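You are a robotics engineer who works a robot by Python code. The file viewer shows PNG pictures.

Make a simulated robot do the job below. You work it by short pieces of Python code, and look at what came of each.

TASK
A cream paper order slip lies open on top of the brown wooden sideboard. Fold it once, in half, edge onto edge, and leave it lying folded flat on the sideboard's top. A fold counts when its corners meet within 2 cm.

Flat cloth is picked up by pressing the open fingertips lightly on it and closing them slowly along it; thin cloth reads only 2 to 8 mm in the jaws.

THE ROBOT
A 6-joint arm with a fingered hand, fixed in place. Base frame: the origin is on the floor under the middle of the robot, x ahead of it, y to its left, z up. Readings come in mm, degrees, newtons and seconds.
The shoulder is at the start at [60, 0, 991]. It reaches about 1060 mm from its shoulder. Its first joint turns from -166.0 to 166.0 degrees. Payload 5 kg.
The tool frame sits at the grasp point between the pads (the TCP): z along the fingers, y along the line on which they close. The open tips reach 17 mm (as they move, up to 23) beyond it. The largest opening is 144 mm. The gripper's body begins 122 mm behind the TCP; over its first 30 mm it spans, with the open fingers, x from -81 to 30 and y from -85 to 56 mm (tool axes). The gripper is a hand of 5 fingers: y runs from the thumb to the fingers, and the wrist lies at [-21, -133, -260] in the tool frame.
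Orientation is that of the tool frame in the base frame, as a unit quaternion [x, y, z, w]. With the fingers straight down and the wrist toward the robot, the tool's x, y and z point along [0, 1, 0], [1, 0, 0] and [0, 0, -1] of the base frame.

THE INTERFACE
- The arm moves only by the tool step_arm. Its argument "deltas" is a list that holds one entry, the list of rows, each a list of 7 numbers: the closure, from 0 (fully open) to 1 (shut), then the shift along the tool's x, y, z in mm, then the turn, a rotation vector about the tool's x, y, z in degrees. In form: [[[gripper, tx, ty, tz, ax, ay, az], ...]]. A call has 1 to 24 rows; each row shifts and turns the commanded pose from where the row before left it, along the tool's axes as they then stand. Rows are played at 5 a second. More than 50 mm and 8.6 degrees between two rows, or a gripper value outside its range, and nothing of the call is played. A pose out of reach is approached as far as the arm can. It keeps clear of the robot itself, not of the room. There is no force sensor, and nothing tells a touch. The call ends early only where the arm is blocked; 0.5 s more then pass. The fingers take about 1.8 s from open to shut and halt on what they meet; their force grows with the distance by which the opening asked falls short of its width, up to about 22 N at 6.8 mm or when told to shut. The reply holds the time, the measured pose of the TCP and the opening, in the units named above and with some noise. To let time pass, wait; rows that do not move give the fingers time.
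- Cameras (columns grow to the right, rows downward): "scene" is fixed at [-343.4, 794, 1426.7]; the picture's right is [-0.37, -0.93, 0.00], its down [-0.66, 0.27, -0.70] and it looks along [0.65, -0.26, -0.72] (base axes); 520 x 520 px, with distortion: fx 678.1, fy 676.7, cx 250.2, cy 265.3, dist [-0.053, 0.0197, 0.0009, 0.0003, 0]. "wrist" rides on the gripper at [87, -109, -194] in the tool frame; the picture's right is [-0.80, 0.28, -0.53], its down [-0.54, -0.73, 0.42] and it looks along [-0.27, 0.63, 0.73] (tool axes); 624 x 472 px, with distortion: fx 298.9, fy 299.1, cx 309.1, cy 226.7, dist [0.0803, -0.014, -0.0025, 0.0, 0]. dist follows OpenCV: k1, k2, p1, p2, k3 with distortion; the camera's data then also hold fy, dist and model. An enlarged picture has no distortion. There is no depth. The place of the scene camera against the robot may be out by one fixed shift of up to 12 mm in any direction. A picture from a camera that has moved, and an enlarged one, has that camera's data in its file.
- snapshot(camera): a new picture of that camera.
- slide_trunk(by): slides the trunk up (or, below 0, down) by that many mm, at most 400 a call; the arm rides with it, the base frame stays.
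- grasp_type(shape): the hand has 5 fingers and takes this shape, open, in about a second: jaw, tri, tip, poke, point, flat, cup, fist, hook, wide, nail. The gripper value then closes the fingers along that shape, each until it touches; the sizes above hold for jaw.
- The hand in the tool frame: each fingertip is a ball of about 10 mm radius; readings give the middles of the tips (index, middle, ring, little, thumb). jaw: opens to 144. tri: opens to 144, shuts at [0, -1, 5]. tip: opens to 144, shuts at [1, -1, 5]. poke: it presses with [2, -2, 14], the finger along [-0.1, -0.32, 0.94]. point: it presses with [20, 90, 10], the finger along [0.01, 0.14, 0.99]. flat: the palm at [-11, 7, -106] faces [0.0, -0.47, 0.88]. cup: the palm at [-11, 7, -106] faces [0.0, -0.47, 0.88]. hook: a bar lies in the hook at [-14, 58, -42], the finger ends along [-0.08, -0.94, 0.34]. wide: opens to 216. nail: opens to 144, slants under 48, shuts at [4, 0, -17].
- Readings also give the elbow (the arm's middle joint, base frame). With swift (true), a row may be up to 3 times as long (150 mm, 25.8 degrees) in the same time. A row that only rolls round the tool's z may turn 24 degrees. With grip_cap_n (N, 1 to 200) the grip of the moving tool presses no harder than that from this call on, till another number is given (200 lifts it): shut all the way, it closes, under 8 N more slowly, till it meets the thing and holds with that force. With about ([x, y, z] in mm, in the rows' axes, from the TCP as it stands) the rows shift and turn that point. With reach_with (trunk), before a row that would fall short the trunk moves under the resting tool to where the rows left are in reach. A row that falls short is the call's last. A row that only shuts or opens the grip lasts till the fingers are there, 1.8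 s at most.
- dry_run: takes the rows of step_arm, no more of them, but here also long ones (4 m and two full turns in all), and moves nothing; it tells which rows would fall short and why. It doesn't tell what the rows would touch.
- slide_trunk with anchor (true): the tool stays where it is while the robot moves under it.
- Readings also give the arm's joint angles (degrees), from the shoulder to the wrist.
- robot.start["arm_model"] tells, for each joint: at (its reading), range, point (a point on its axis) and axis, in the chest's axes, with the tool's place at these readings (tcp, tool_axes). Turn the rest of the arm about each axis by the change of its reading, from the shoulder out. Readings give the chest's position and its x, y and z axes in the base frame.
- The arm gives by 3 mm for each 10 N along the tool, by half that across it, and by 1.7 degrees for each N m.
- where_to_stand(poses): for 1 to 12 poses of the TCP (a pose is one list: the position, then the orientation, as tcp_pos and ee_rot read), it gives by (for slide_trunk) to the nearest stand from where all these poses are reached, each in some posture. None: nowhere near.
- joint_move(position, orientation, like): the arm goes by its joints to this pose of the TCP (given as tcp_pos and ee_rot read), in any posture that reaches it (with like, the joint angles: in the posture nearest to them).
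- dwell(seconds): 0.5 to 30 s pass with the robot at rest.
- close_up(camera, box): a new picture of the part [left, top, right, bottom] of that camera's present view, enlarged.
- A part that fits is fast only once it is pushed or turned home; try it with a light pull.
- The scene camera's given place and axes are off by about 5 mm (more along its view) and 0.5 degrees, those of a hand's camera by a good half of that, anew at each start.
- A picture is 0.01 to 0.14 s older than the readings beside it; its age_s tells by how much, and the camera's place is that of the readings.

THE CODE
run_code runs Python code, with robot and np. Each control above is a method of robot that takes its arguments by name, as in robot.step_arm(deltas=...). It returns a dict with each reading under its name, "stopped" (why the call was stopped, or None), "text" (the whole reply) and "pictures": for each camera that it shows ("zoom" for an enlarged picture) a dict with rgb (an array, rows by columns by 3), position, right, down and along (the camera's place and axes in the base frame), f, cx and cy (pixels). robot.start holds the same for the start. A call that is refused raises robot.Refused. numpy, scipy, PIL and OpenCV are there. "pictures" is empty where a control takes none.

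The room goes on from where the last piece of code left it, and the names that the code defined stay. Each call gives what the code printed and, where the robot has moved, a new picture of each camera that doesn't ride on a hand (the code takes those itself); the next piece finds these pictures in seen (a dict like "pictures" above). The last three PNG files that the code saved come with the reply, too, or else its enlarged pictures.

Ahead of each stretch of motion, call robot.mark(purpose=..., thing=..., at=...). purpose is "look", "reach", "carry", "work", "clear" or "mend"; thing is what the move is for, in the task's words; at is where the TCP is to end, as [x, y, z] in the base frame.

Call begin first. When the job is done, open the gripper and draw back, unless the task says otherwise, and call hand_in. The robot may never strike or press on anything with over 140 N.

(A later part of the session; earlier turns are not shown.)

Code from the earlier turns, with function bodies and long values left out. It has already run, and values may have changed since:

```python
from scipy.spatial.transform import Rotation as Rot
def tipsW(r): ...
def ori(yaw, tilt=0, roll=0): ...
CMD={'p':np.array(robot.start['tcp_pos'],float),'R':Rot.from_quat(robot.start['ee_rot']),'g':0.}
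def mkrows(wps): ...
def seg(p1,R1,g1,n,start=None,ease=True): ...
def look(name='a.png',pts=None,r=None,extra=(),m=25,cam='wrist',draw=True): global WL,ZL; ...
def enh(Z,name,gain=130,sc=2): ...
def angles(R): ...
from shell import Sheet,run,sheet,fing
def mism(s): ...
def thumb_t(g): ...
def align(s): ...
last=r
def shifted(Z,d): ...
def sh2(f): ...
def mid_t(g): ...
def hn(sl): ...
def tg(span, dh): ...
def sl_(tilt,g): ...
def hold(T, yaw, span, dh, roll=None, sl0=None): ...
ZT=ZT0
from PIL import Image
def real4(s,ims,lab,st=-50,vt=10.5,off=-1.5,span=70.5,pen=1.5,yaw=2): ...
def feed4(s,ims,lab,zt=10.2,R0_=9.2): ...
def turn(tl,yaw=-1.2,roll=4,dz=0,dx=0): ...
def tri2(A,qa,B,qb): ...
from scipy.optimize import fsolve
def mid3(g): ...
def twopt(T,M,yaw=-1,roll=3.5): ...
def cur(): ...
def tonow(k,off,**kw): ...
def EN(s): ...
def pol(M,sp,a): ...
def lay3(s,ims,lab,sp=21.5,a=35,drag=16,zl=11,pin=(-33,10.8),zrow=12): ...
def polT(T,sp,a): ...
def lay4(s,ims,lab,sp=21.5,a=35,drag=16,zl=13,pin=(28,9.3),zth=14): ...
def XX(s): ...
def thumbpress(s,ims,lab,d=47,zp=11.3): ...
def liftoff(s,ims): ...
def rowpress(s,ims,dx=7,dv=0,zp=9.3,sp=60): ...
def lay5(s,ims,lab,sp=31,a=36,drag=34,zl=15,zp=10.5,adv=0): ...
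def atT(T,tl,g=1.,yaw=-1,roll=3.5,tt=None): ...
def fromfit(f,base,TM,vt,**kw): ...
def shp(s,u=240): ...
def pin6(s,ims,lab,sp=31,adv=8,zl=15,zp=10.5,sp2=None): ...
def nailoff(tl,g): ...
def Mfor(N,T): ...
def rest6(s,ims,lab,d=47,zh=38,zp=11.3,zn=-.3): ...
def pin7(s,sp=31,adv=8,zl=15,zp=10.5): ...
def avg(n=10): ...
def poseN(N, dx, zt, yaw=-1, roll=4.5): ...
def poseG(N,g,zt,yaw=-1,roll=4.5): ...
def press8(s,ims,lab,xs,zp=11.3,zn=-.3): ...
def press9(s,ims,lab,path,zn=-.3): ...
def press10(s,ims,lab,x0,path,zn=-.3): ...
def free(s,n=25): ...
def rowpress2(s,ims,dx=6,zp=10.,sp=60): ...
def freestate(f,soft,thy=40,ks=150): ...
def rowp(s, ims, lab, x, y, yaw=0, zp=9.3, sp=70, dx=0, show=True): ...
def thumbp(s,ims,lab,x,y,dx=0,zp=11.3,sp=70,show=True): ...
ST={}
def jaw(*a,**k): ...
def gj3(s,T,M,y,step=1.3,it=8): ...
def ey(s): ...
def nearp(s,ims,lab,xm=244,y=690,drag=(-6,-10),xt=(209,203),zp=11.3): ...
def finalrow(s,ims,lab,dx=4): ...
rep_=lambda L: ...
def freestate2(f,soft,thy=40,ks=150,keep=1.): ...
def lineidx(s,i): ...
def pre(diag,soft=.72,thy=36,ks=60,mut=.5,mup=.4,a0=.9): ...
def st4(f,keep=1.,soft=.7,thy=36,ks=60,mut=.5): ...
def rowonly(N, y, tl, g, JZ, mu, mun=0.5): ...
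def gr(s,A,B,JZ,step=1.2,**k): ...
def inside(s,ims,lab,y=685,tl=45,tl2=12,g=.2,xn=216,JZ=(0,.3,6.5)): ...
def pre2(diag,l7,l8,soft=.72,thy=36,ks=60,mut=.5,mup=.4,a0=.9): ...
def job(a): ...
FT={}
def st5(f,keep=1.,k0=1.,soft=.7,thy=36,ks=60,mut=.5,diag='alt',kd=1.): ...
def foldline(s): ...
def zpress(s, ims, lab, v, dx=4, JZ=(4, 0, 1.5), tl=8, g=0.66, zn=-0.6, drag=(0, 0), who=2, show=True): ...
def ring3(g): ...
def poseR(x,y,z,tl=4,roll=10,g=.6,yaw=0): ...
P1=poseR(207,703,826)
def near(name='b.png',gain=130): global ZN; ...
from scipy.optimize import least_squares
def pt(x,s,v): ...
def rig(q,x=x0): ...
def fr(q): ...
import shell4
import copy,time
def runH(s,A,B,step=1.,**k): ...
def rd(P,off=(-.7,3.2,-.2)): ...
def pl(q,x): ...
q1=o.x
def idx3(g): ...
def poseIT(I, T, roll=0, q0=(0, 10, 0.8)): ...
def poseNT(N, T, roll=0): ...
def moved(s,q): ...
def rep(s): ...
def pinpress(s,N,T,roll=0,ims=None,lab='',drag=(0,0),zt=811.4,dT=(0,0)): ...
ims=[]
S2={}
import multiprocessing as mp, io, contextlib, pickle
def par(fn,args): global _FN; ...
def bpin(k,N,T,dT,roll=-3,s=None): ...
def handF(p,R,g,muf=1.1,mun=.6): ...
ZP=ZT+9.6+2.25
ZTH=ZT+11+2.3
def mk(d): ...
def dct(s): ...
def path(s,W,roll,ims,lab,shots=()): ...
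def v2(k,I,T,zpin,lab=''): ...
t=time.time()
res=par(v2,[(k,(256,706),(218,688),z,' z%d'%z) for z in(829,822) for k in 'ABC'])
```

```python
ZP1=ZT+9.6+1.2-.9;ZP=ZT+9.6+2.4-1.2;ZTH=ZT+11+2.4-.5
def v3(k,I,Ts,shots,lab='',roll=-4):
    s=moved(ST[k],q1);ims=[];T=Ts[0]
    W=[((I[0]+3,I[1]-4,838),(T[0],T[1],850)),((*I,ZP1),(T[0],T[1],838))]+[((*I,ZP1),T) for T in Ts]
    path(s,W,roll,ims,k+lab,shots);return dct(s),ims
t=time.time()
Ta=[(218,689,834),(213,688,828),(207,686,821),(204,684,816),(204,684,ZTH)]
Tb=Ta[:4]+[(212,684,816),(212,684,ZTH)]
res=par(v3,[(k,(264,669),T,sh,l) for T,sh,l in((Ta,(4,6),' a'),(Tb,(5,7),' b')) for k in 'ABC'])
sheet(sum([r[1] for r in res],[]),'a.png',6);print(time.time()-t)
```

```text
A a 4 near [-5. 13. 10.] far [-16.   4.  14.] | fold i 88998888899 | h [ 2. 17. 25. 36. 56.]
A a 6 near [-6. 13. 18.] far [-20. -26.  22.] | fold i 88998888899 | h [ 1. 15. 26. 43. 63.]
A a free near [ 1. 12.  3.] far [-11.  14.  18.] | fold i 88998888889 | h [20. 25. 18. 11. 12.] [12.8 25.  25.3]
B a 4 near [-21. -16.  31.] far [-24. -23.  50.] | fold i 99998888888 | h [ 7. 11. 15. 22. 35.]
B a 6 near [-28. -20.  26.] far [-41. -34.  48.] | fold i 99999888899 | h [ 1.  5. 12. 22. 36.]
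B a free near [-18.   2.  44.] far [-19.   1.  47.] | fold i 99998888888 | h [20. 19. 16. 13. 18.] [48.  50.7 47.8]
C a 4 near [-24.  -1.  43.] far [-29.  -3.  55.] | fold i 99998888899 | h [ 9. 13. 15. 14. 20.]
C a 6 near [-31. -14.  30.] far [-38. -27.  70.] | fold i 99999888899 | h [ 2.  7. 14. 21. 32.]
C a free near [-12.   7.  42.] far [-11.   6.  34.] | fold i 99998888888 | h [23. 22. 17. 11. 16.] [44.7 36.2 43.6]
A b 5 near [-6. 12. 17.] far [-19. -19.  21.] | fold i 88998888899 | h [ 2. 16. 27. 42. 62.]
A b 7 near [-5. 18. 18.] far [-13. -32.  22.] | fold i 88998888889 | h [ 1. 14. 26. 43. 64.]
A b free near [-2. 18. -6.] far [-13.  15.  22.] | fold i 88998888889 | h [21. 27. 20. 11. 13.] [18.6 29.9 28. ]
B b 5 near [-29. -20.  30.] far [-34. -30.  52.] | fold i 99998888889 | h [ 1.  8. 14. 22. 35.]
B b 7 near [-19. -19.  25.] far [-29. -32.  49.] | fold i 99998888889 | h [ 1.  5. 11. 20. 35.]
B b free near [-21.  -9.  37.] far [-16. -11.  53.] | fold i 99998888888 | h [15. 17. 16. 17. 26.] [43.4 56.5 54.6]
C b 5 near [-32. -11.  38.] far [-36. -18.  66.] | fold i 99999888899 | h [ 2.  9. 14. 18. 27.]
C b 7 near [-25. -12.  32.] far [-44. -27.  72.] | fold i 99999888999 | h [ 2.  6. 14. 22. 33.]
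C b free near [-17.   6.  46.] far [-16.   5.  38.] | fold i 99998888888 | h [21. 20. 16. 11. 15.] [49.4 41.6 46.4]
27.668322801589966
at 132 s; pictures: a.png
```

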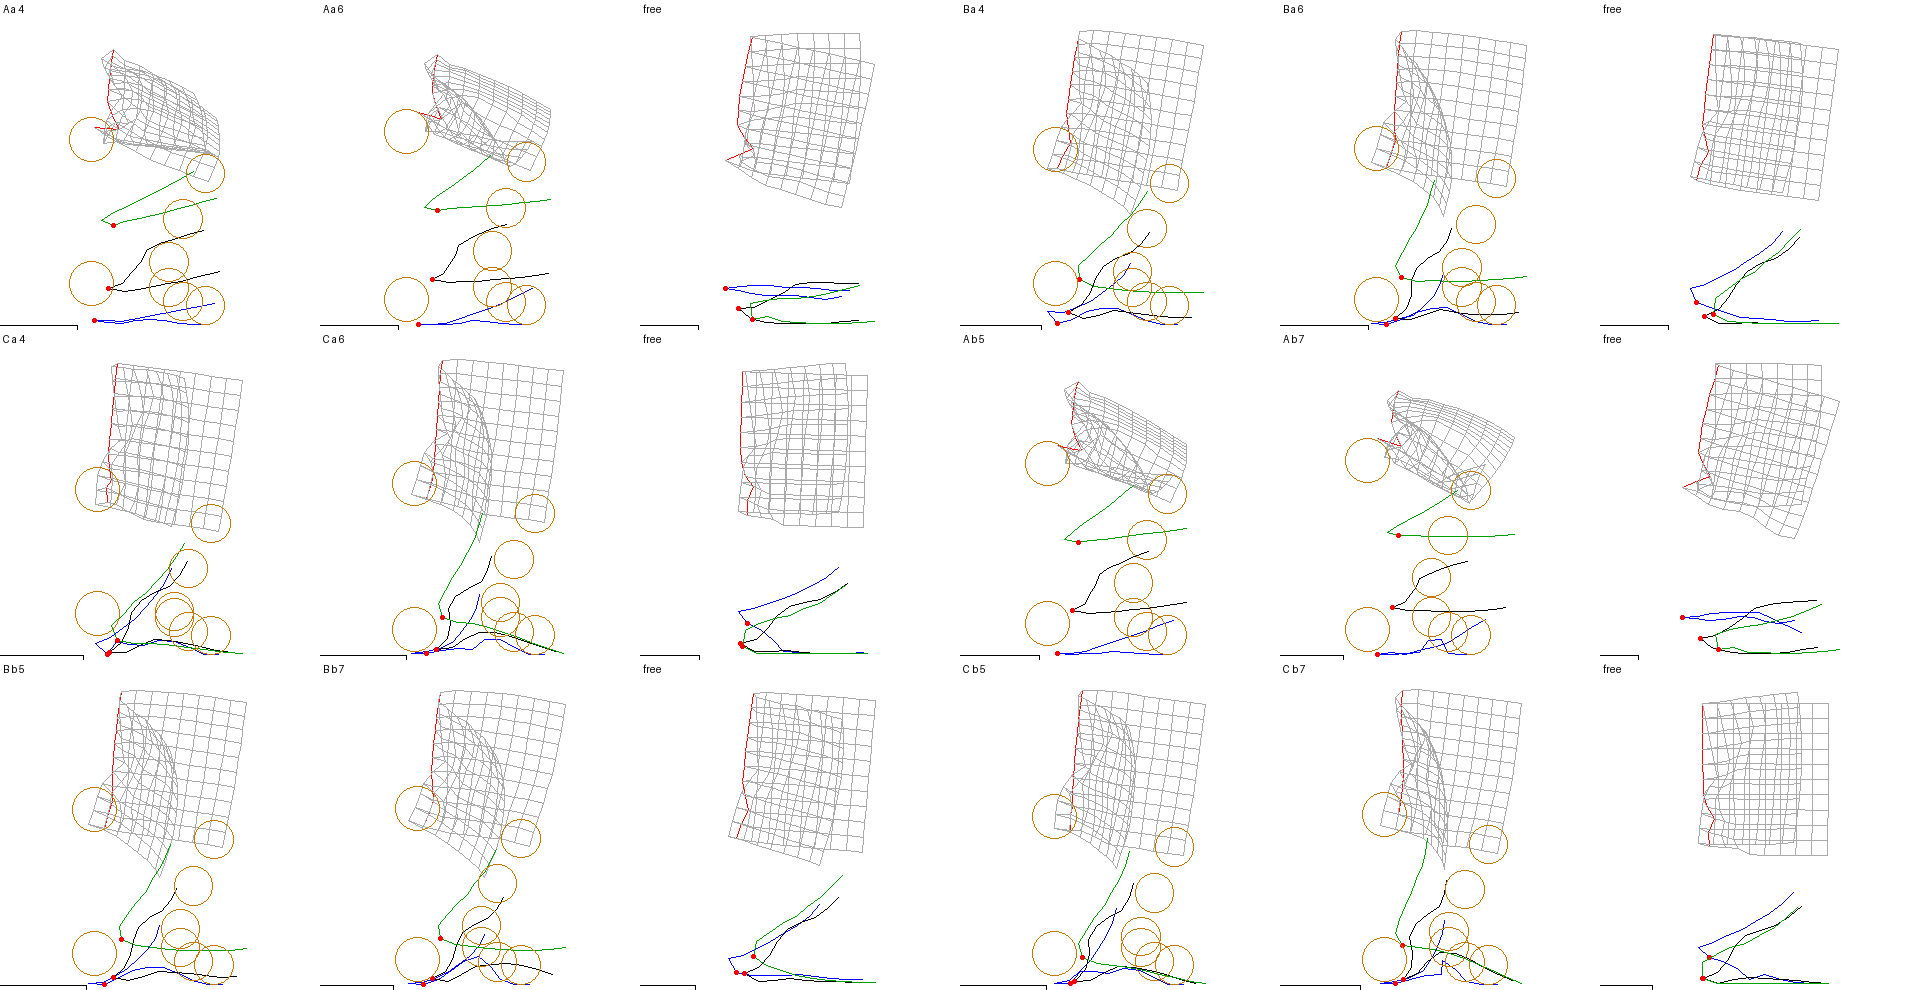

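```python
def handN(p,R,g,muf=1.1,mun=.3,rad=9.3):
    T=np.array([[9.3,82.2-72*g,5.7],[-16.,81.5-72*g,5.8],[-38.9,83.2-72*g,0]])
    F=[];a=np.radians(15+20*g);up=R.apply([0,np.sin(a),-np.cos(a)]);bk=R.apply([0,np.cos(a),np.sin(a)]);V=R.apply([1,0,0.])
    for t in T:
        c=p+R.apply(t)-[0,0,ZT];F.append((c,up,rad,muf,50));F.append((c+bk*6.2-up*5.-V*3,V,4.1,mun,6))
    a=np.radians(5+25*g);up=R.apply([0,-np.sin(a),-np.cos(a)]);F.append((p+R.apply(thumb_t(g))-[0,0,ZT],up,11.,muf,50))
    return F
def runN(s,A,B,step=1.,it=8,**k):
    n=int(max(np.linalg.norm(a[0]-b[0]) for a,b in zip(handN(*A),handN(*B)))/step)+2
    for p,R,g in seg(*B,n,start=A,ease=False):s.step(handN(p,R,g,s.muf,**k),it)
def cal(ks,mut,muf,thy,kd,dz,keep=1.):
    s=st5(FT[4],keep=keep,ks=ks,mut=mut,thy=thy,kd=kd);s.muf=muf;free(s,10);r0=rep(s)
    runN(s,rd(poseR(208.4,701.6,839)),rd(P1,(-.7,3.2,-.2+dz)),mun=min(muf,.3))
    for _ in range(6):s.step(s.F,8)
    X=XX(s);print((ks,mut,muf,thy,kd,dz),r0[:42],'->',rep(s)[:42],'botfar',X[0,-1].round(),'foldfar',X[8,-1].round(),'mid',X[8,4].round(),'near',X[8:10,0].round().tolist())
    return dct(s),[s.draw(str((ks,mut,muf,thy,kd,dz)))]
t=time.time()
res=par(cal,[(ks,mut,muf,36,1.,dz) for ks in(2.5,8,40) for mut,muf in((.25,.3),(.5,1.),(.25,1.)) for dz in(0,-2)])
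sheet(sum([r[1] for r in res],[]),'a.png',6);print(time.time()-t)
```

```text
(2.5, 0.25, 0.3, 36, 1.0, 0) near [ 3. 17. 26.] far [-11.  15.  21.] |  -> near [-2. 12. 19.] far [-6.  7.  5.] | fol botfar [262. 741.  10.] foldfar [200. 746.   1.] mid [197. 700.   5.] near [[198.0, 676.0, 17.0], [199.0, 679.0, 24.0]]
(2.5, 0.25, 0.3, 36, 1.0, -2) near [ 3. 17. 26.] far [-11.  15.  21.] |  -> near [ 0. 10. 14.] far [-5.  8.  4.] | fol botfar [262. 737.   7.] foldfar [199. 741.   1.] mid [197. 696.   7.] near [[198.0, 672.0, 18.0], [200.0, 674.0, 25.0]]
(2.5, 0.5, 1.0, 36, 1.0, 0) near [ 3. 17. 26.] far [-11.  15.  21.] |  -> near [-1. 14. 21.] far [-5.  7.  5.] | fol botfar [263. 742.   8.] foldfar [201. 747.   2.] mid [198. 702.   6.] near [[199.0, 679.0, 18.0], [201.0, 681.0, 25.0]]
(2.5, 0.5, 1.0, 36, 1.0, -2) near [ 3. 17. 26.] far [-11.  15.  21.] |  -> near [-9. 10. 23.] far [-6.  5.  5.] | fol botfar [259. 741.  23.] foldfar [200. 747.   2.] mid [196. 702.   3.] near [[194.0, 678.0, 14.0], [193.0, 680.0, 21.0]]
(2.5, 0.25, 1.0, 36, 1.0, 0) near [ 3. 17. 26.] far [-11.  15.  21.] |  -> near [-2. 11. 19.] far [-5.  7.  5.] | fol botfar [262. 740.  10.] foldfar [200. 746.   1.] mid [197. 700.   5.] near [[198.0, 676.0, 17.0], [199.0, 678.0, 24.0]]
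(2.5, 0.25, 1.0, 36, 1.0, -2) near [ 3. 17. 26.] far [-11.  15.  21.] |  -> near [-0. 10. 14.] far [-6.  8.  4.] | fol botfar [261. 737.   7.] foldfar [199. 741.   1.] mid [197. 696.   7.] near [[199.0, 672.0, 18.0], [200.0, 674.0, 25.0]]
(8, 0.25, 0.3, 36, 1.0, 0) near [ 4. 17. 25.] far [-11.  15.  20.] |  -> near [-3.  5.  7.] far [-3.  3.  5.] | fol botfar [262. 742.   8.] foldfar [200. 747.   1.] mid [197. 702.   5.] near [[197.0, 679.0, 17.0], [197.0, 681.0, 24.0]]
(8, 0.25, 0.3, 36, 1.0, -2) near [ 4. 17. 25.] far [-11.  15.  20.] |  -> near [-4.  3.  3.] far [-3.  1.  6.] | fol botfar [262. 742.  11.] foldfar [200. 747.   2.] mid [196. 702.   4.] near [[197.0, 679.0, 17.0], [197.0, 682.0, 24.0]]
(8, 0.5, 1.0, 36, 1.0, 0) near [ 4. 17. 25.] far [-11.  15.  20.] |  -> near [ 2.  8. 11.] far [-4.  6.  6.] | fol botfar [263. 742.   1.] foldfar [200. 747.   3.] mid [198. 702.   6.] near [[201.0, 675.0, 15.0], [204.0, 677.0, 22.0]]
(8, 0.5, 1.0, 36, 1.0, -2) near [ 4. 17. 25.] far [-11.  15.  20.] |  -> near [ 3.  9. 10.] far [-4.  7.  5.] | fol botfar [263. 742.   1.] foldfar [200. 747.   4.] mid [199. 702.   6.] near [[201.0, 675.0, 15.0], [206.0, 677.0, 22.0]]
(8, 0.25, 1.0, 36, 1.0, 0) near [ 4. 17. 25.] far [-11.  15.  20.] |  -> near [-3.  7. 16.] far [-5.  5.  7.] | fol botfar [263. 742.   6.] foldfar [200. 747.   1.] mid [197. 702.   4.] near [[199.0, 676.0, 16.0], [199.0, 679.0, 24.0]]
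(8, 0.25, 1.0, 36, 1.0, -2) near [ 4. 17. 25.] far [-11.  15.  20.] |  -> near [ 3.  9. 11.] far [-5.  7.  5.] | fol botfar [263. 742.   1.] foldfar [200. 747.   4.] mid [199. 701.   6.] near [[202.0, 675.0, 15.0], [206.0, 677.0, 22.0]]
(40, 0.25, 0.3, 36, 1.0, 0) near [ 6. 18. 23.] far [-10.  15.  18.] |  -> near [-4.  3.  5.] far [-3.  2.  5.] | fol botfar [262. 743.   8.] foldfar [200. 747.   2.] mid [197. 702.   4.] near [[198.0, 679.0, 17.0], [197.0, 682.0, 24.0]]
(40, 0.25, 0.3, 36, 1.0, -2) near [ 6. 18. 23.] far [-10.  15.  18.] |  -> near [-6.  0.  2.] far [-2. -1.  8.] | fol botfar [262. 743.   8.] foldfar [200. 747.   2.] mid [197. 702.   3.] near [[198.0, 679.0, 17.0], [197.0, 682.0, 24.0]]
(40, 0.5, 1.0, 36, 1.0, 0) near [ 6. 18. 23.] far [-10.  15.  18.] |  -> near [-3.  4.  4.] far [-4.  3.  5.] | fol botfar [262. 743.   6.] foldfar [200. 747.   3.] mid [197. 702.   5.] near [[199.0, 679.0, 18.0], [199.0, 682.0, 25.0]]
(40, 0.5, 1.0, 36, 1.0, -2) near [ 6. 18. 23.] far [-10.  15.  18.] |  -> near [-5.  2.  0.] far [-3.  1.  7.] | fol botfar [261. 743.  12.] foldfar [199. 747.   4.] mid [197. 702.   3.] near [[199.0, 680.0, 17.0], [198.0, 683.0, 25.0]]
(40, 0.25, 1.0, 36, 1.0, 0) near [ 6. 18. 23.] far [-10.  15.  18.] |  -> near [-4.  4.  6.] far [-3.  2.  5.] | fol botfar [261. 744.  11.] foldfar [199. 747.   3.] mid [198. 701.   4.] near [[199.0, 678.0, 16.0], [198.0, 681.0, 24.0]]
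(40, 0.25, 1.0, 36, 1.0, -2) near [ 6. 18. 23.] far [-10.  15.  18.] |  -> near [-6. -0.  0.] far [-2. -2.  8.] | fol botfar [261. 745.  13.] foldfar [200. 747.   3.] mid [199. 701.   2.] near [[199.0, 679.0, 15.0], [197.0, 681.0, 23.0]]
38.06170058250427
at 132 s; pictures: a.png
```

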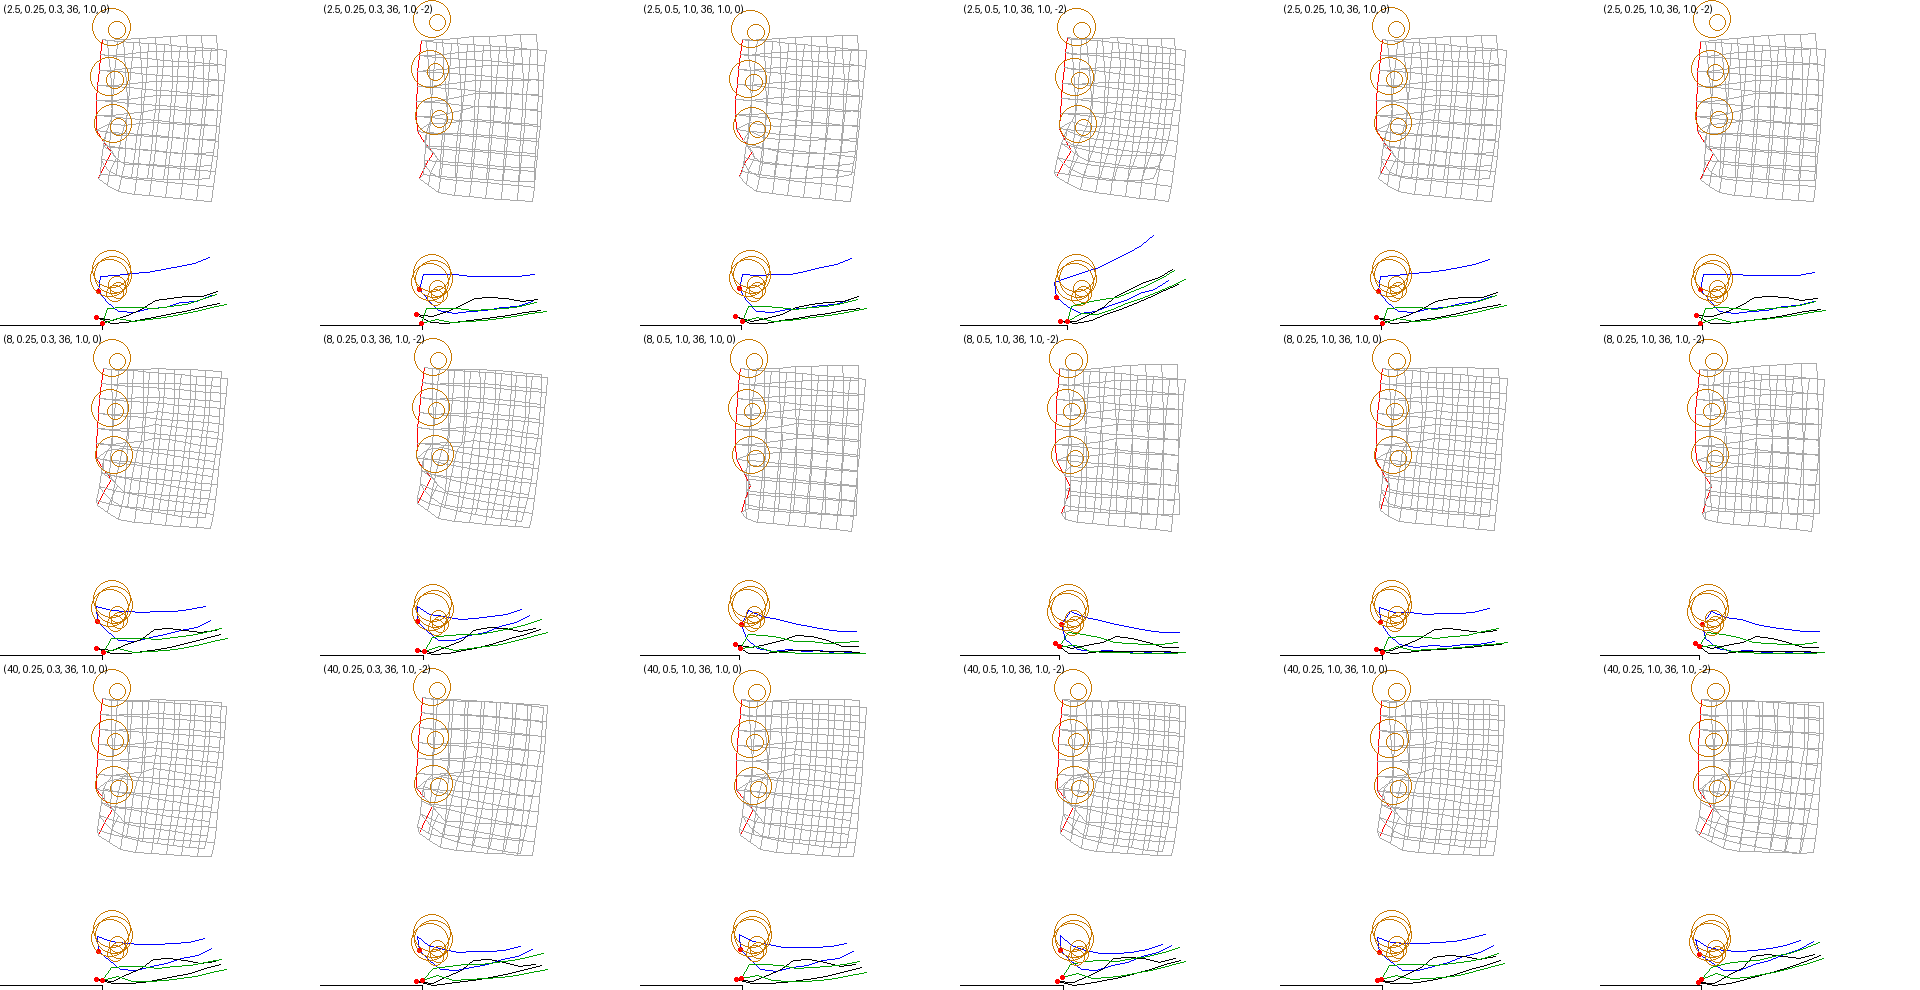

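```python
MD={}
for k,(ks,mut,muf) in {'D':(8,.3,.8),'E':(40,.5,1.),'F':(20,.3,1.)}.items():
    s=st5(FT[4],keep=1.,ks=ks,mut=mut);s.muf=muf;free(s,10);MD[k]=dct(moved(s,q1))
# paper frame of the bottom half
UB=np.array([np.cos(np.radians(-8.4)),np.sin(np.radians(-8.4)),0]);VB=np.array([-UB[1],UB[0],0]);C0=np.array([210.3,714,0])
def flatF(u,v,z,pitch,roll,mu,yaw=0,r=10.):
    # index tip centre at (u,v) in the fold frame, underside z over the top; pitch: base higher; roll: index higher than the others
    Rz=Rot.from_euler('z',yaw,degrees=True);U=Rz.apply(UB);V=Rz.apply(VB);a=np.radians(pitch);ax=-V*np.cos(a)+np.array([0,0,np.sin(a)])
    c=C0+u*UB+v*VB+[0,0,z+r];F=[]
    for k,(du,dv) in enumerate(((0,0),(24,8),(48,0))):
        F.append((c+du*U-dv*ax-[0,0,du*np.tan(np.radians(roll))],ax,r,mu,100))
    return F
def runF(s,A,B,step=1.,**k):
    A=np.array(A,float);B=np.array(B,float);n=int(max(np.abs(B-A)[:3].max(),abs(B[3]-A[3])*1.3,abs(B[4]-A[4])*.8)/step)+2
    for i in range(1,n+1):s.step(flatF(*(A+(B-A)*i/n),s.muf,**k),8)
def vf(k,W,lab,shots):
    s=mk(MD[k]) if isinstance(k,str) else mk(k);ims=[];s.F=None;s.v=0*s.x;lab=(k if isinstance(k,str) else '')+lab
    for i in range(1,len(W)):
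        runF(s,W[i-1],W[i])
        if i in shots:print(lab,i,rep(s));ims.append(s.draw(lab+' %d'%i))
    B=np.array(W[-1],float);runF(s,B,B+[0,0,8,0,0]);runF(s,B+[0,0,8,0,0],B+[0,0,34,0,0],3);free(s,14);print(lab,'free',rep(s),mism(s));ims.append(s.draw('free'))
    return dct(s),ims
t=time.time()
W1=[(7,36,32,0,0),(7,36,12,0,0),(7,36,2.2,0,0)]
W2=[(7,36,28,14,0),(7,36,2.2,14,0),(7,36,2.2,7,0),(7,36,2.2,0,0)]
res=par(vf,[(k,W,l,sh) for W,l,sh in((W1,' level',(1,2)),(W2,' zip',(2,3))) for k in 'DEF'])
sheet(sum([r[1] for r in res],[]),'a.png',6);print(time.time()-t)
tipf=np.array([9,151,-28.])
for yaw in(60,70,82,90):
    for tl in(-14,-28):
        R=ori(yaw,tl,0);p=np.array([221,748,812.])-R.apply(tipf)
        print(yaw,tl,p,robot.where_to_stand(poses=[list(map(float,p))+list(map(float,R.as_quat()))])['text'][:200])
```

```text
D level 1 near [ 9. 14.  1.] far [-6. 12.  5.] | fold i 77778888888 | h [14. 14. 10. 10. 14.]
D level 2 near [15. 20.  2.] far [-7. 16.  2.] | fold i 77777888888 | h [3. 4. 4. 4. 6.]
D level free near [15. 18.  9.] far [-5. 15. 18.] | fold i 77777788888 | h [14. 15. 12. 10. 13.] [24.8 23.9 19.8]
E level 1 near [ 1. 15. -3.] far [-13.  13.  10.] | fold i 87998888889 | h [13. 16. 10.  7. 13.]
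E level 2 near [ 2. 15.  2.] far [-14.  14.   3.] | fold i 88998888889 | h [2. 8. 6. 5. 8.]
E level free near [6. 6. 2.] far [2. 8. 6.] | fold i 89998888888 | h [22. 27. 23. 15.  9.] [ 9.1 10.3 34.9]
F level 1 near [ 0. 13. -7.] far [-13.  13.  10.] | fold i 87998888889 | h [12. 16.  9.  8. 14.]
F level 2 near [ 2. 14. -0.] far [-12.  13.   1.] | fold i 88998888889 | h [3. 8. 6. 4. 7.]
F level free near [-6.  2.  6.] far [-27.   9.  47.] | fold i 88998888999 | h [22. 30. 26. 20. 18.] [ 8.7 55.  51. ]
D zip 2 near [12. 16.  5.] far [-5. 13. -0.] | fold i 77777888888 | h [13. 11.  8.  6.  5.]
D zip 3 near [15. 18.  2.] far [-6. 15.  0.] | fold i 77777888888 | h [3. 4. 4. 5. 5.]
D zip free near [15. 18. 10.] far [-5. 15. 18.] | fold i 77777788888 | h [14. 15. 12.  9. 13.] [25.  23.7 19.7]
E zip 2 near [10. 14.  5.] far [-5. 12. -0.] | fold i 77778888888 | h [16. 13.  7.  4.  5.]
E zip 3 near [11. 13.  2.] far [-4. 11.  1.] | fold i 77778888888 | h [8. 7. 4. 4. 4.]
E zip free near [12. 14.  3.] far [-4. 12.  5.] | fold i 77777888888 | h [16. 13.  9.  8.  9.] [18.5 13.1 15.7]
F zip 2 near [11. 14.  6.] far [-5. 12. -0.] | fold i 77778888888 | h [16. 12.  8.  5.  5.]
F zip 3 near [12. 14.  2.] far [-4. 12.  1.] | fold i 77778888888 | h [7. 7. 4. 4. 5.]
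F zip free near [13. 16.  5.] far [-4. 13.  6.] | fold i 77777888888 | h [15. 13.  9.  8. 10.] [21.1 14.4 15.1]
23.887950658798218
60 -14 [158.9 622.5 748.3] by: 0.0
60 -28 [168.7 639.4 716.4] by: 0.0
70 -14 [181.7 613.6 748.3] by: 0.0
70 -28 [188.4 632.  716.4] by: 0.0
82 -14 [210.5 608.4 748.3] by: 0.0
82 -28 [213.2 627.7 716.4] by: 0.0
90 -14 [230.  608.3 748.3] by: 0.0
90 -28 [230.  627.8 716.4] by: 0.0
at 132 s; pictures: scene, a.png
```

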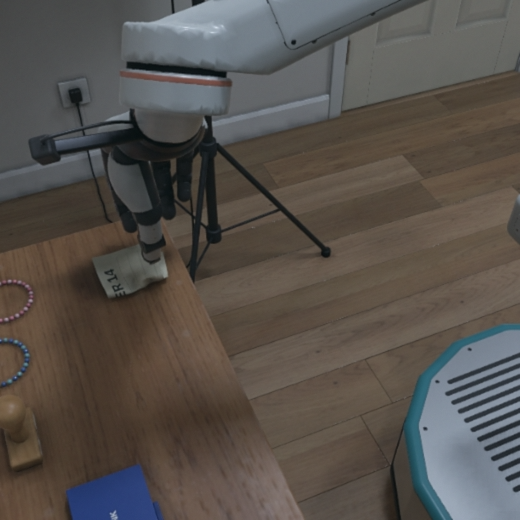

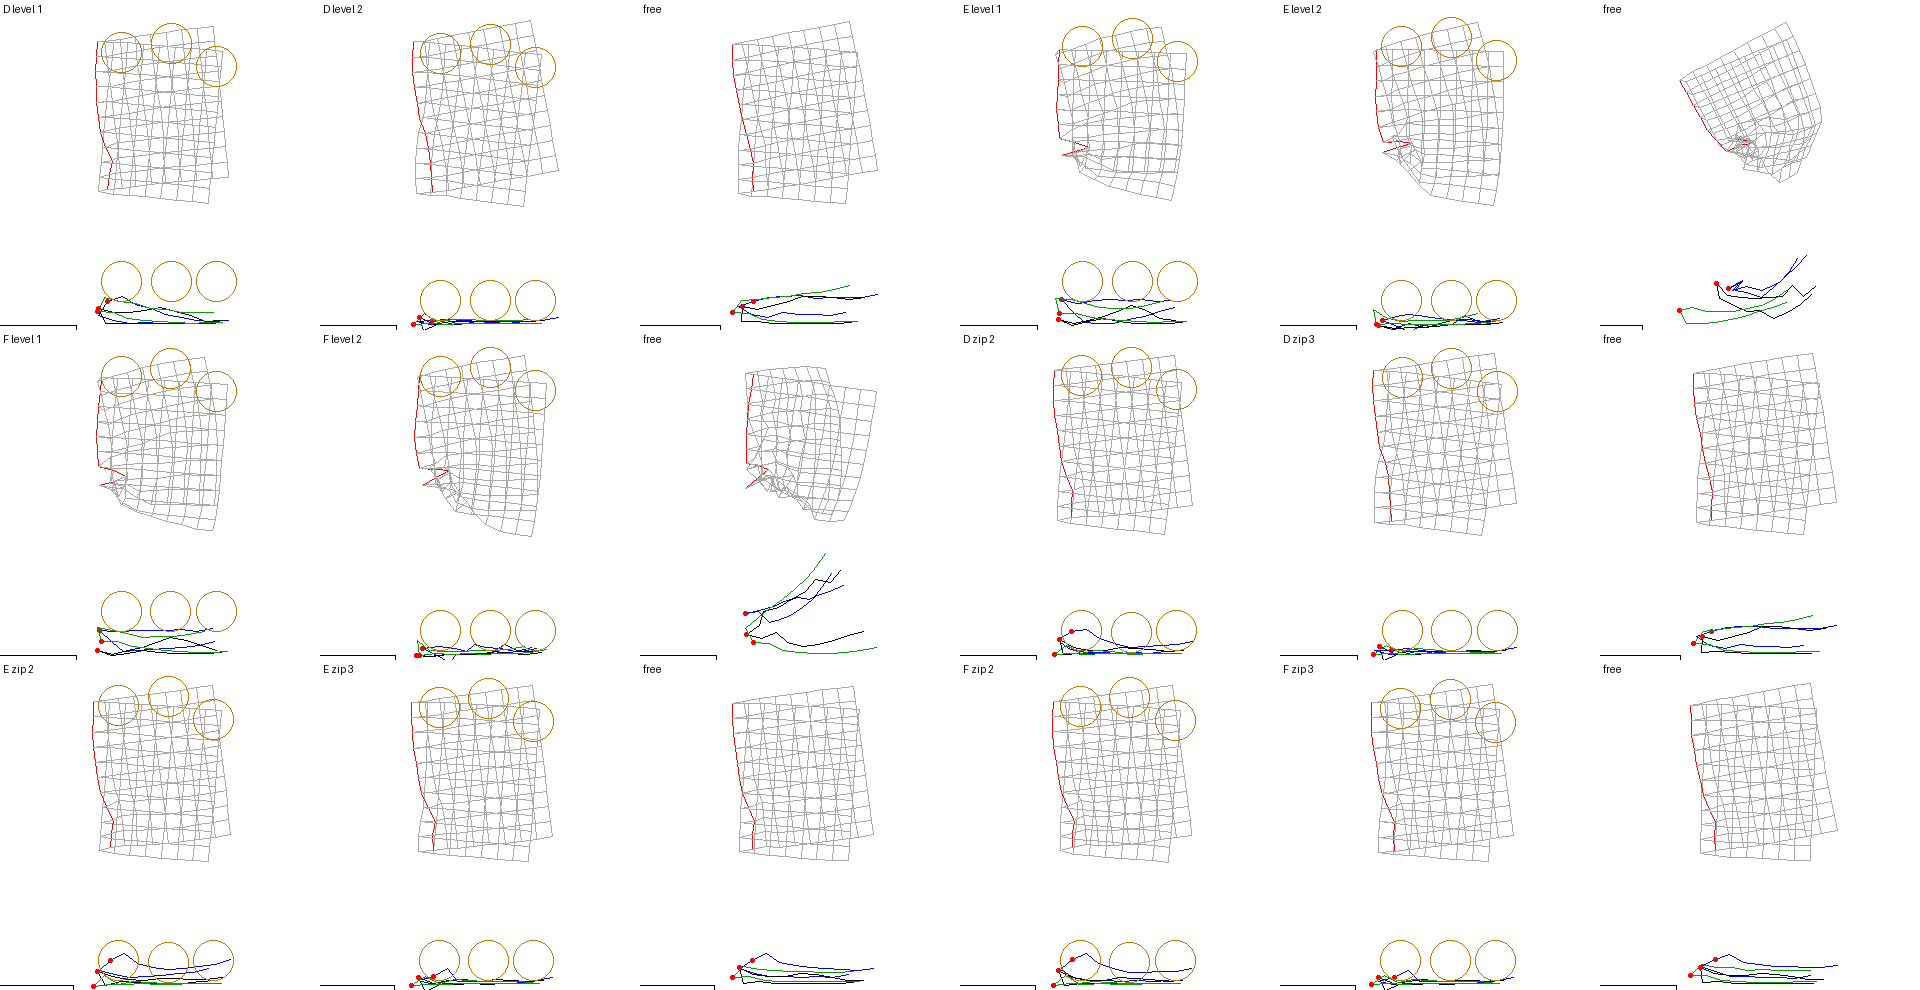

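```python
def Wz(u,pitch,roll,du=0,dv=0,v=36):
    return [(u,v,28,pitch,roll),(u,v,2.2,pitch,roll),(u+du*.5,v+dv*.5,2.2,pitch/2,roll),(u+du,v+dv,2.2,0,roll),(u+du,v+dv,2.2,0,0)]
t=time.time()
V=[(7,14,-12),(7,14,-24),(7,22,-18),(11,14,-18)]
res=par(vf,[(k,Wz(*a),' '+str(a),(1,4)) for a in V for k in 'DEF'])
sheet(sum([r[1] for r in res],[]),'a.png',6);print(time.time()-t)
```

```text
D (7, 14, -12) 1 near [ 5. 15. 18.] far [-10.  13.  10.] | fold i 87788888888 | h [19. 17. 11.  6.  5.]
D (7, 14, -12) 4 near [-0.  0.  1.] far [-0.  0.  1.] | fold i 88888888888 | h [3. 3. 2. 2. 3.]
D (7, 14, -12) free near [1. 3. 2.] far [-2.  2.  7.] | fold i 88888888888 | h [10.  8.  6.  4.  7.] [ 3.3  7.7 10.1]
E (7, 14, -12) 1 near [  2.   8. -11.] far [-11.  13.   7.] | fold i 87978888888 | h [16. 18. 11.  5.  5.]
E (7, 14, -12) 4 near [-8. 10. -2.] far [-6.  8.  4.] | fold i 87978888888 | h [8. 7. 6. 3. 6.]
E (7, 14, -12) free near [-16.  19.  -1.] far [  1. -39.  49.] | fold i 85977766654 | h [17. 16. 28. 27. 26.] [24.8 63.  67.9]
F (7, 14, -12) 1 near [ 5. 14.  2.] far [-10.  13.   5.] | fold i 88788888888 | h [16. 18.  9.  5.  5.]
F (7, 14, -12) 4 near [7. 9. 2.] far [-3.  8.  1.] | fold i 77788888888 | h [9. 8. 3. 2. 5.]
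F (7, 14, -12) free near [ 9. 10.  3.] far [-2.  8.  5.] | fold i 77778888888 | h [18. 14. 10.  9. 11.] [13.8  9.7 17.9]
D (7, 14, -24) 1 near [ 5. 15. 18.] far [-10.  13.  11.] | fold i 87788888888 | h [19. 17. 11.  6.  5.]
D (7, 14, -24) 4 near [-0.  0.  1.] far [-0.  0.  1.] | fold i 88888888888 | h [3. 3. 2. 2. 3.]
D (7, 14, -24) free near [1. 3. 2.] far [-2.  2.  7.] | fold i 88888888888 | h [10.  8.  6.  4.  7.] [ 3.2  7.7 10.1]
E (7, 14, -24) 1 near [  2.   8. -11.] far [-11.  13.   7.] | fold i 87978888888 | h [16. 18. 11.  5.  5.]
E (7, 14, -24) 4 near [ -3.   3. -10.] far [-6.  7.  1.] | fold i a7888888888 | h [3. 3. 3. 2. 5.]
E (7, 14, -24) free near [  0.   4. -10.] far [ 9. -3. 29.] | fold i a7888888899 | h [38. 38. 34. 35. 39.] [10.8 30.6 58.1]
F (7, 14, -24) 1 near [ 5. 14.  2.] far [-11.  13.   6.] | fold i 88788888888 | h [16. 18.  9.  5.  6.]
F (7, 14, -24) 4 near [6. 8. 2.] far [-3.  7.  1.] | fold i 77788888888 | h [8. 9. 2. 2. 5.]
F (7, 14, -24) free near [8. 8. 3.] far [-1.  7.  4.] | fold i 77778888888 | h [19. 15.  9.  8. 10.] [11.5  8.1 18.9]
D (7, 22, -18) 1 near [ 4. 20. 19.] far [-12.  16.   5.] | fold i 88988888888 | h [27. 23. 15.  6.  5.]
D (7, 22, -18) 4 near [-0.  0.  2.] far [-0.  0.  1.] | fold i 88888888888 | h [4. 3. 2. 2. 3.]
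D (7, 22, -18) free near [1. 3. 2.] far [-2.  2.  7.] | fold i 88888888888 | h [11.  9.  6.  4.  7.] [ 3.6  7.7 10.6]
E (7, 22, -18) 1 near [ 2. 16. 17.] far [-9. 12.  4.] | fold i 89988888888 | h [26. 23. 14.  6.  5.]
E (7, 22, -18) 4 near [-18. -12.   1.] far [  3. -14.   1.] | fold i 99988888888 | h [5. 6. 7. 3. 9.]
E (7, 22, -18) free near [-19. -11.  19.] far [ -2. -14.  26.] | fold i 99998888888 | h [15. 14. 13.  8. 13.] [29.4 29.2 30.4]
F (7, 22, -18) 1 near [ 0. 13. 18.] far [-7. 10.  4.] | fold i 89988888888 | h [26. 23. 15.  6.  5.]
F (7, 22, -18) 4 near [-19.  -8.   0.] far [  1. -11.   1.] | fold i 99998888888 | h [3. 6. 9. 2. 4.]
F (7, 22, -18) free near [-13.  -4.  10.] far [-1. -6.  4.] | fold i 99998888888 | h [19. 15. 13.  6.  5.] [17.2  7.5 19.1]
D (11, 14, -18) 1 near [ 5. 12. 12.] far [-8. 10.  9.] | fold i 87788888888 | h [18. 15. 10.  6.  7.]
D (11, 14, -18) 4 near [18. 24.  0.] far [-8. 19.  1.] | fold i 77777778888 | h [3. 2. 7. 8. 6.]
D (11, 14, -18) free near [18. 23.  5.] far [-6. 18. 11.] | fold i 77777788888 | h [11. 10.  9. 10. 13.] [29.1 21.8 13.1]
E (11, 14, -18) 1 near [ 3.  7. -8.] far [-11.  10.  10.] | fold i 88978888888 | h [12. 15. 10.  6.  8.]
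E (11, 14, -18) 4 near [ 9.  2. -4.] far [-9.  6.  3.] | fold i 89998888888 | h [1. 4. 5. 4. 7.]
E (11, 14, -18) free near [ 3. -2.  9.] far [-5.  4. 14.] | fold i 89998888888 | h [19. 17. 15.  9. 10.] [ 9.4 15.1 22.5]
F (11, 14, -18) 1 near [ 3.  8. -4.] far [-10.  10.   6.] | fold i 88998888888 | h [12. 15. 11.  6.  8.]
F (11, 14, -18) 4 near [-4.  2.  1.] far [-5.  2.  1.] | fold i 88998888888 | h [0. 2. 5. 3. 6.]
F (11, 14, -18) free near [-2.  1. 12.] far [-2.  1.  6.] | fold i 89988888888 | h [12. 14. 11.  8. 12.] [12.1  6.2 16.5]
52.2475848197937
at 132 s; pictures: a.png
```

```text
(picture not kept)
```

```python
print({k:v for k,v in last.items() if k not in('pictures','text')})
am=robot.start['arm_model'];print(am)
def poseF(I,yaw,pitch,roll,tip=tipf):
    # flat hand: index tip centre at I; fingers point along yaw; pitch: base higher; roll<0: index lowest
    R=Rot.from_euler('z',yaw,degrees=True)*Rot.from_euler('y',pitch,degrees=True)*Rot.from_euler('x',roll,degrees=True)*ori(0,-28.1,0)
    return np.array(I,float)-R.apply(tip),R,0.
HF=poseF((222,748,865),82,20,-8);print(HF[0],HF[1].as_matrix().round(2))
def dry(ws):
    r=robot.dry_run(deltas=[mkrows(ws)]);print(r['text'][:900]);return r
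r=dry(seg(*HF,14)+[poseF((222,748,812),82,20,-8),poseF((222,748,812),82,0,-8),poseF((222,748,812),82,-3,0)])
```

```text
{'stopped': None, 't': 131.8, 'tcp_pos': [232.1, 693.9, 873.2], 'ee_rot': [0.707, 0.706, -0.016, -0.035], 'finger_gap': 40.1, 'shape': 'jaw', 'fingertips': [[9.4, 28.4, 5.4], [-14.5, 29.8, 4.6], [-38.8, 30.0, 0.4], [-61.1, 33.2, -17.3], [0.5, -29.1, 4.0]], 'joint angles': [-84.9, 41.3, 0.0, 66.5, -59.1, 84.4, 72.4], 'elbow': [83.3, 261.2, 1230.5], "joints allow a turn about the tool's z of": [30.0, -60.0], 'trunk travel left (down, up)': [-400.0, 190.0], 'chest position': [-1.2, 2.7, 989.7], 'chest axes': [[1.0, 0.0001, 0.0001], [-0.0001, 1.0, -0.0025], [-0.0001, 0.0025, 1.0]]}
{'at': [-99.11, 10.2, 0.0, 92.22, -68.81, 103.15, 72.48], 'range': [[-164.0, 164.0], [-84.0, 118.0], [0.0, 0.0], [2.0, 147.0], [-164.0, 164.0], [-164.0, 164.0], [-172.0, 172.0]], 'point': [[60.4, -1.5, -171.4], [60.5, -1.8, 0.2], [57.6, 16.6, 104.7], [44.6, 97.5, 341.6], [23.0, 232.4, 351.9], [-20.1, 501.5, 292.4], [21.9, 501.7, 236.4]], 'axis': [[-0.0005, 0.0018, -1.0], [-0.9874, -0.1583, 0.0002], [0.0, 0.0, 0.0], [-0.9874, -0.1583, 0.0002], [-0.1547, 0.9647, -0.2132], [-0.3594, 0.263, -0.8954], [0.6011, 0.0023, -0.7992]], 'slides': [False, False, False, False, False, False, False], 'tcp': [112.9, 523.6, 32.1], 'tool_axes': [[-0.0002, 1.0, 0.0027], [1.0, 0.0002, -0.0009], [-0.0009, 0.0027, -1.0]]}
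[223.9 601.5 818.1] [[-1.   0.1  0.1]
 [ 0.1  1.   0.1]
 [-0.1  0.1 -1. ]]
would fall short: row 14 (row 14: the arm can't take that pose from this posture; short by 5.0 mm and 5.0 degrees; another posture of the arm reaches the last pose; with reach_with the robot looks for a place from which the rows are in reach)
fingertips at the last pose, as now bent (base frame): [[210.0, 664.0, 720.0], [234.0, 662.0, 721.0], [257.0, 656.0, 725.0], [278.0, 646.0, 741.0], [212.0, 613.0, 691.0]]
at 132 s; pictures: scene
```

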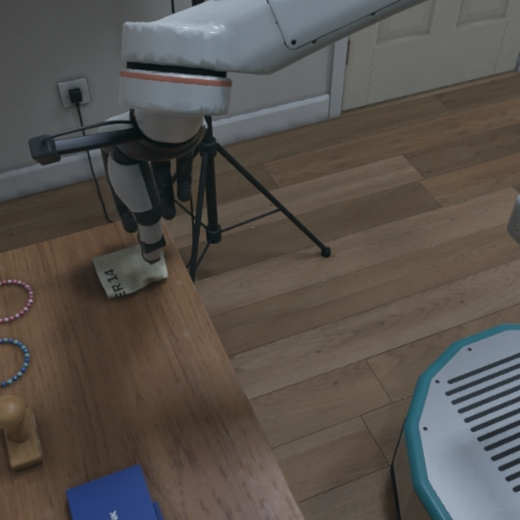

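```python
AT=np.array(am['at']);RG=np.array(am['range']);PT=np.array(am['point']);AX=np.array(am['axis']);ACT=[0,1,3,4,5,6]
R0t=np.array(am['tool_axes']).T
CH=np.array(last['chest position']);CR=np.array(last['chest axes']).T
def fk(q,ch=CH,full=False):
    Rm=np.eye(3);tt=np.zeros(3);pts=[]
    for i in ACT:
        pts.append(ch+CR@(Rm@PT[i]+tt))
        Ri=Rot.from_rotvec(AX[i]/np.linalg.norm(AX[i])*np.radians(q[i]-AT[i])).as_matrix()
        tt=Rm@(PT[i]-Ri@PT[i])+tt;Rm=Rm@Ri
    p=ch+CR@(Rm@np.array(am['tcp'])+tt);R=Rot.from_matrix(CR@Rm@R0t)
    return (p,R,np.array(pts)) if full else (p,R)
qn=np.array(last['joint angles']);print(fk(qn)[0],last['tcp_pos'])
def ik(P,q0,ch=CH):
    def f(z):
        q=np.zeros(7);q[ACT]=z;p,R=fk(q,ch);return np.r_[p-P[0],200*(R*P[1].inv()).as_rotvec()]
    o=least_squares(f,np.array(q0)[ACT],method='lm');q=np.zeros(7);q[ACT]=o.x;return q,np.linalg.norm(o.fun)
ws=seg(*HF,14)+[poseF((222,748,812),82,20,-8),poseF((222,748,812),82,10,-8),poseF((222,748,812),82,0,-8),poseF((222,748,812),82,-3,0)]
q=qn
for P in ws:
    q,e=ik(P,q);print(q,round(e,1))
rng=np.random.default_rng(0)
for P in(ws[-4],ws[-1]):
    sols=[]
    for _ in range(150):
        q,e=ik(P,rng.uniform(RG[:,0],RG[:,1]));q=(q+180)%360-180
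        if e<.5 and (q>=RG[:,0]-1e-6).all() and (q<=RG[:,1]+1e-6).all() and not any(np.abs(q-s).max()<2 for s in sols):sols.append(q)
    print('---');[print(s,fk(s,full=True)[2][2:].round().tolist()) for s in sols]
```

```text
[232.7 692.3 872.7] [232.1, 693.9, 873.2]
[-85.1  39.7   0.   69.8 -59.1  80.8  71.8] 0.0
[-85.1  37.2   0.   74.6 -58.8  75.3  71.8] 0.0
[-85.   34.4   0.   79.9 -58.7  68.8  71.5] 0.0
[-84.7  31.5   0.   85.4 -58.9  61.8  71.1] 0.0
[-84.2  28.7   0.   91.  -59.4  54.3  70.4] 0.0
[-83.5  26.    0.   96.3 -60.2  46.5  69.4] 0.0
[-82.5  23.6   0.  101.2 -61.2  38.7  68.2] 0.0
[-81.2  21.4   0.  105.5 -62.3  30.9  66.8] 0.0
[-79.7  19.7   0.  109.2 -63.4  23.4  64.9] 0.0
[-78.   18.3   0.  112.3 -64.2  16.3  62.6] 0.0
[-76.3  17.4   0.  114.7 -63.5   9.9  58.9] 0.0
[-74.7  16.8   0.  116.4 -57.    4.4  49.4] 0.0
[ -73.4   16.4    0.   117.6 -141.1   -1.2  131.4] 0.0
[-72.2  16.2   0.  118.4 -90.1  -4.1  78.1] 0.0
[-72.2  22.3   0.  119.3 -25.4  -9.   15.5] 0.0
[-71.6  26.8   0.  124.2  -3.8 -30.9   5.1] 0.0
[-71.1  34.6   0.  125.5   4.9 -53.2   8.7] 0.0
[-69.6  38.1   0.  124.6   1.3 -59.9  20.8] 0.0
---
[ -72.2   22.3    0.   119.3  150.3    9.  -169.2] [[111.0, 163.0, 1302.0], [146.0, 270.0, 1224.0], [198.0, 435.0, 1005.0], [209.0, 484.0, 956.0]]
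[-72.2  22.3   0.  119.3 -25.4  -9.   15.5] [[111.0, 163.0, 1302.0], [146.0, 270.0, 1224.0], [199.0, 435.0, 1005.0], [209.0, 484.0, 956.0]]
---
[-69.6  38.1   0.  124.6 149.2  60.  168.6] [[146.0, 235.0, 1244.0], [173.0, 306.0, 1130.0], [201.0, 384.0, 864.0], [211.0, 448.0, 838.0]]
[-69.6  38.1   0.  124.6   1.3 -59.9  20.8] [[146.0, 235.0, 1244.0], [173.0, 306.0, 1130.0], [202.0, 384.0, 864.0], [211.0, 448.0, 838.0]]
at 132 s; pictures: none, as the robot has not moved
```

```python
robot.mark(purpose='reach',thing='cream paper order slip',at=list(map(float,HF[0])))
r=robot.grasp_type(shape='flat');last=r;CMD['g']=0.
print(r['text'])
Tf=np.array(r['fingertips']);Rn=ori(0,-28.1,0)
print(Rn.apply(Tf));print(Rn.apply([[-11,7,-106],[87,-109,-194],[-21,-133,-260]]))
W=robot.snapshot(camera='wrist')['pictures']['wrist'];Image.fromarray(W['rgb']).resize((1248,944),Image.LANCZOS).save('a.png')
Zh=look('b.png',cam='scene',pts=np.r_[tipsW(r),[CMD['p']+CMD['R'].apply([-21,-100,-200])]],m=30,draw=False);enh(Zh,'b.png',gain=150)
```

```text
t: 132.7
tcp_pos: [232.0, 694.0, 873.3]
ee_rot: [0.707, 0.706, -0.015, -0.034]
finger_gap: 136.4
shape: flat
fingertips: [[15.8, 129.1, -28.3], [-14.0, 149.1, -26.9], [-46.3, 135.2, -31.1], [-77.0, 100.6, -42.6], [63.9, 77.1, -67.4]]
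joint angles: [-85.0, 41.3, 0.0, 66.5, -59.3, 84.5, 72.5]
elbow: [83.3, 261.2, 1230.5]
trunk travel left (down, up): [-400.0, 190.0]
chest position: [-1.2, 2.7, 989.7]
chest axes: [[1.0, 0.0, 0.0001], [0.0, 1.0, -0.0024], [-0.0001, 0.0024, 1.0]]
[[100.6  15.8  85.8]
 [118.9 -14.   94. ]
 [104.6 -46.3  91.1]
 [ 68.7 -77.   85. ]
 [ 36.3  63.9  95.8]]
[[ -43.8  -11.    96.8]
 [-187.5   87.   119.8]
 [-239.8  -21.   166.7]]
at 133 s; pictures: scene, a.png, b.png
```

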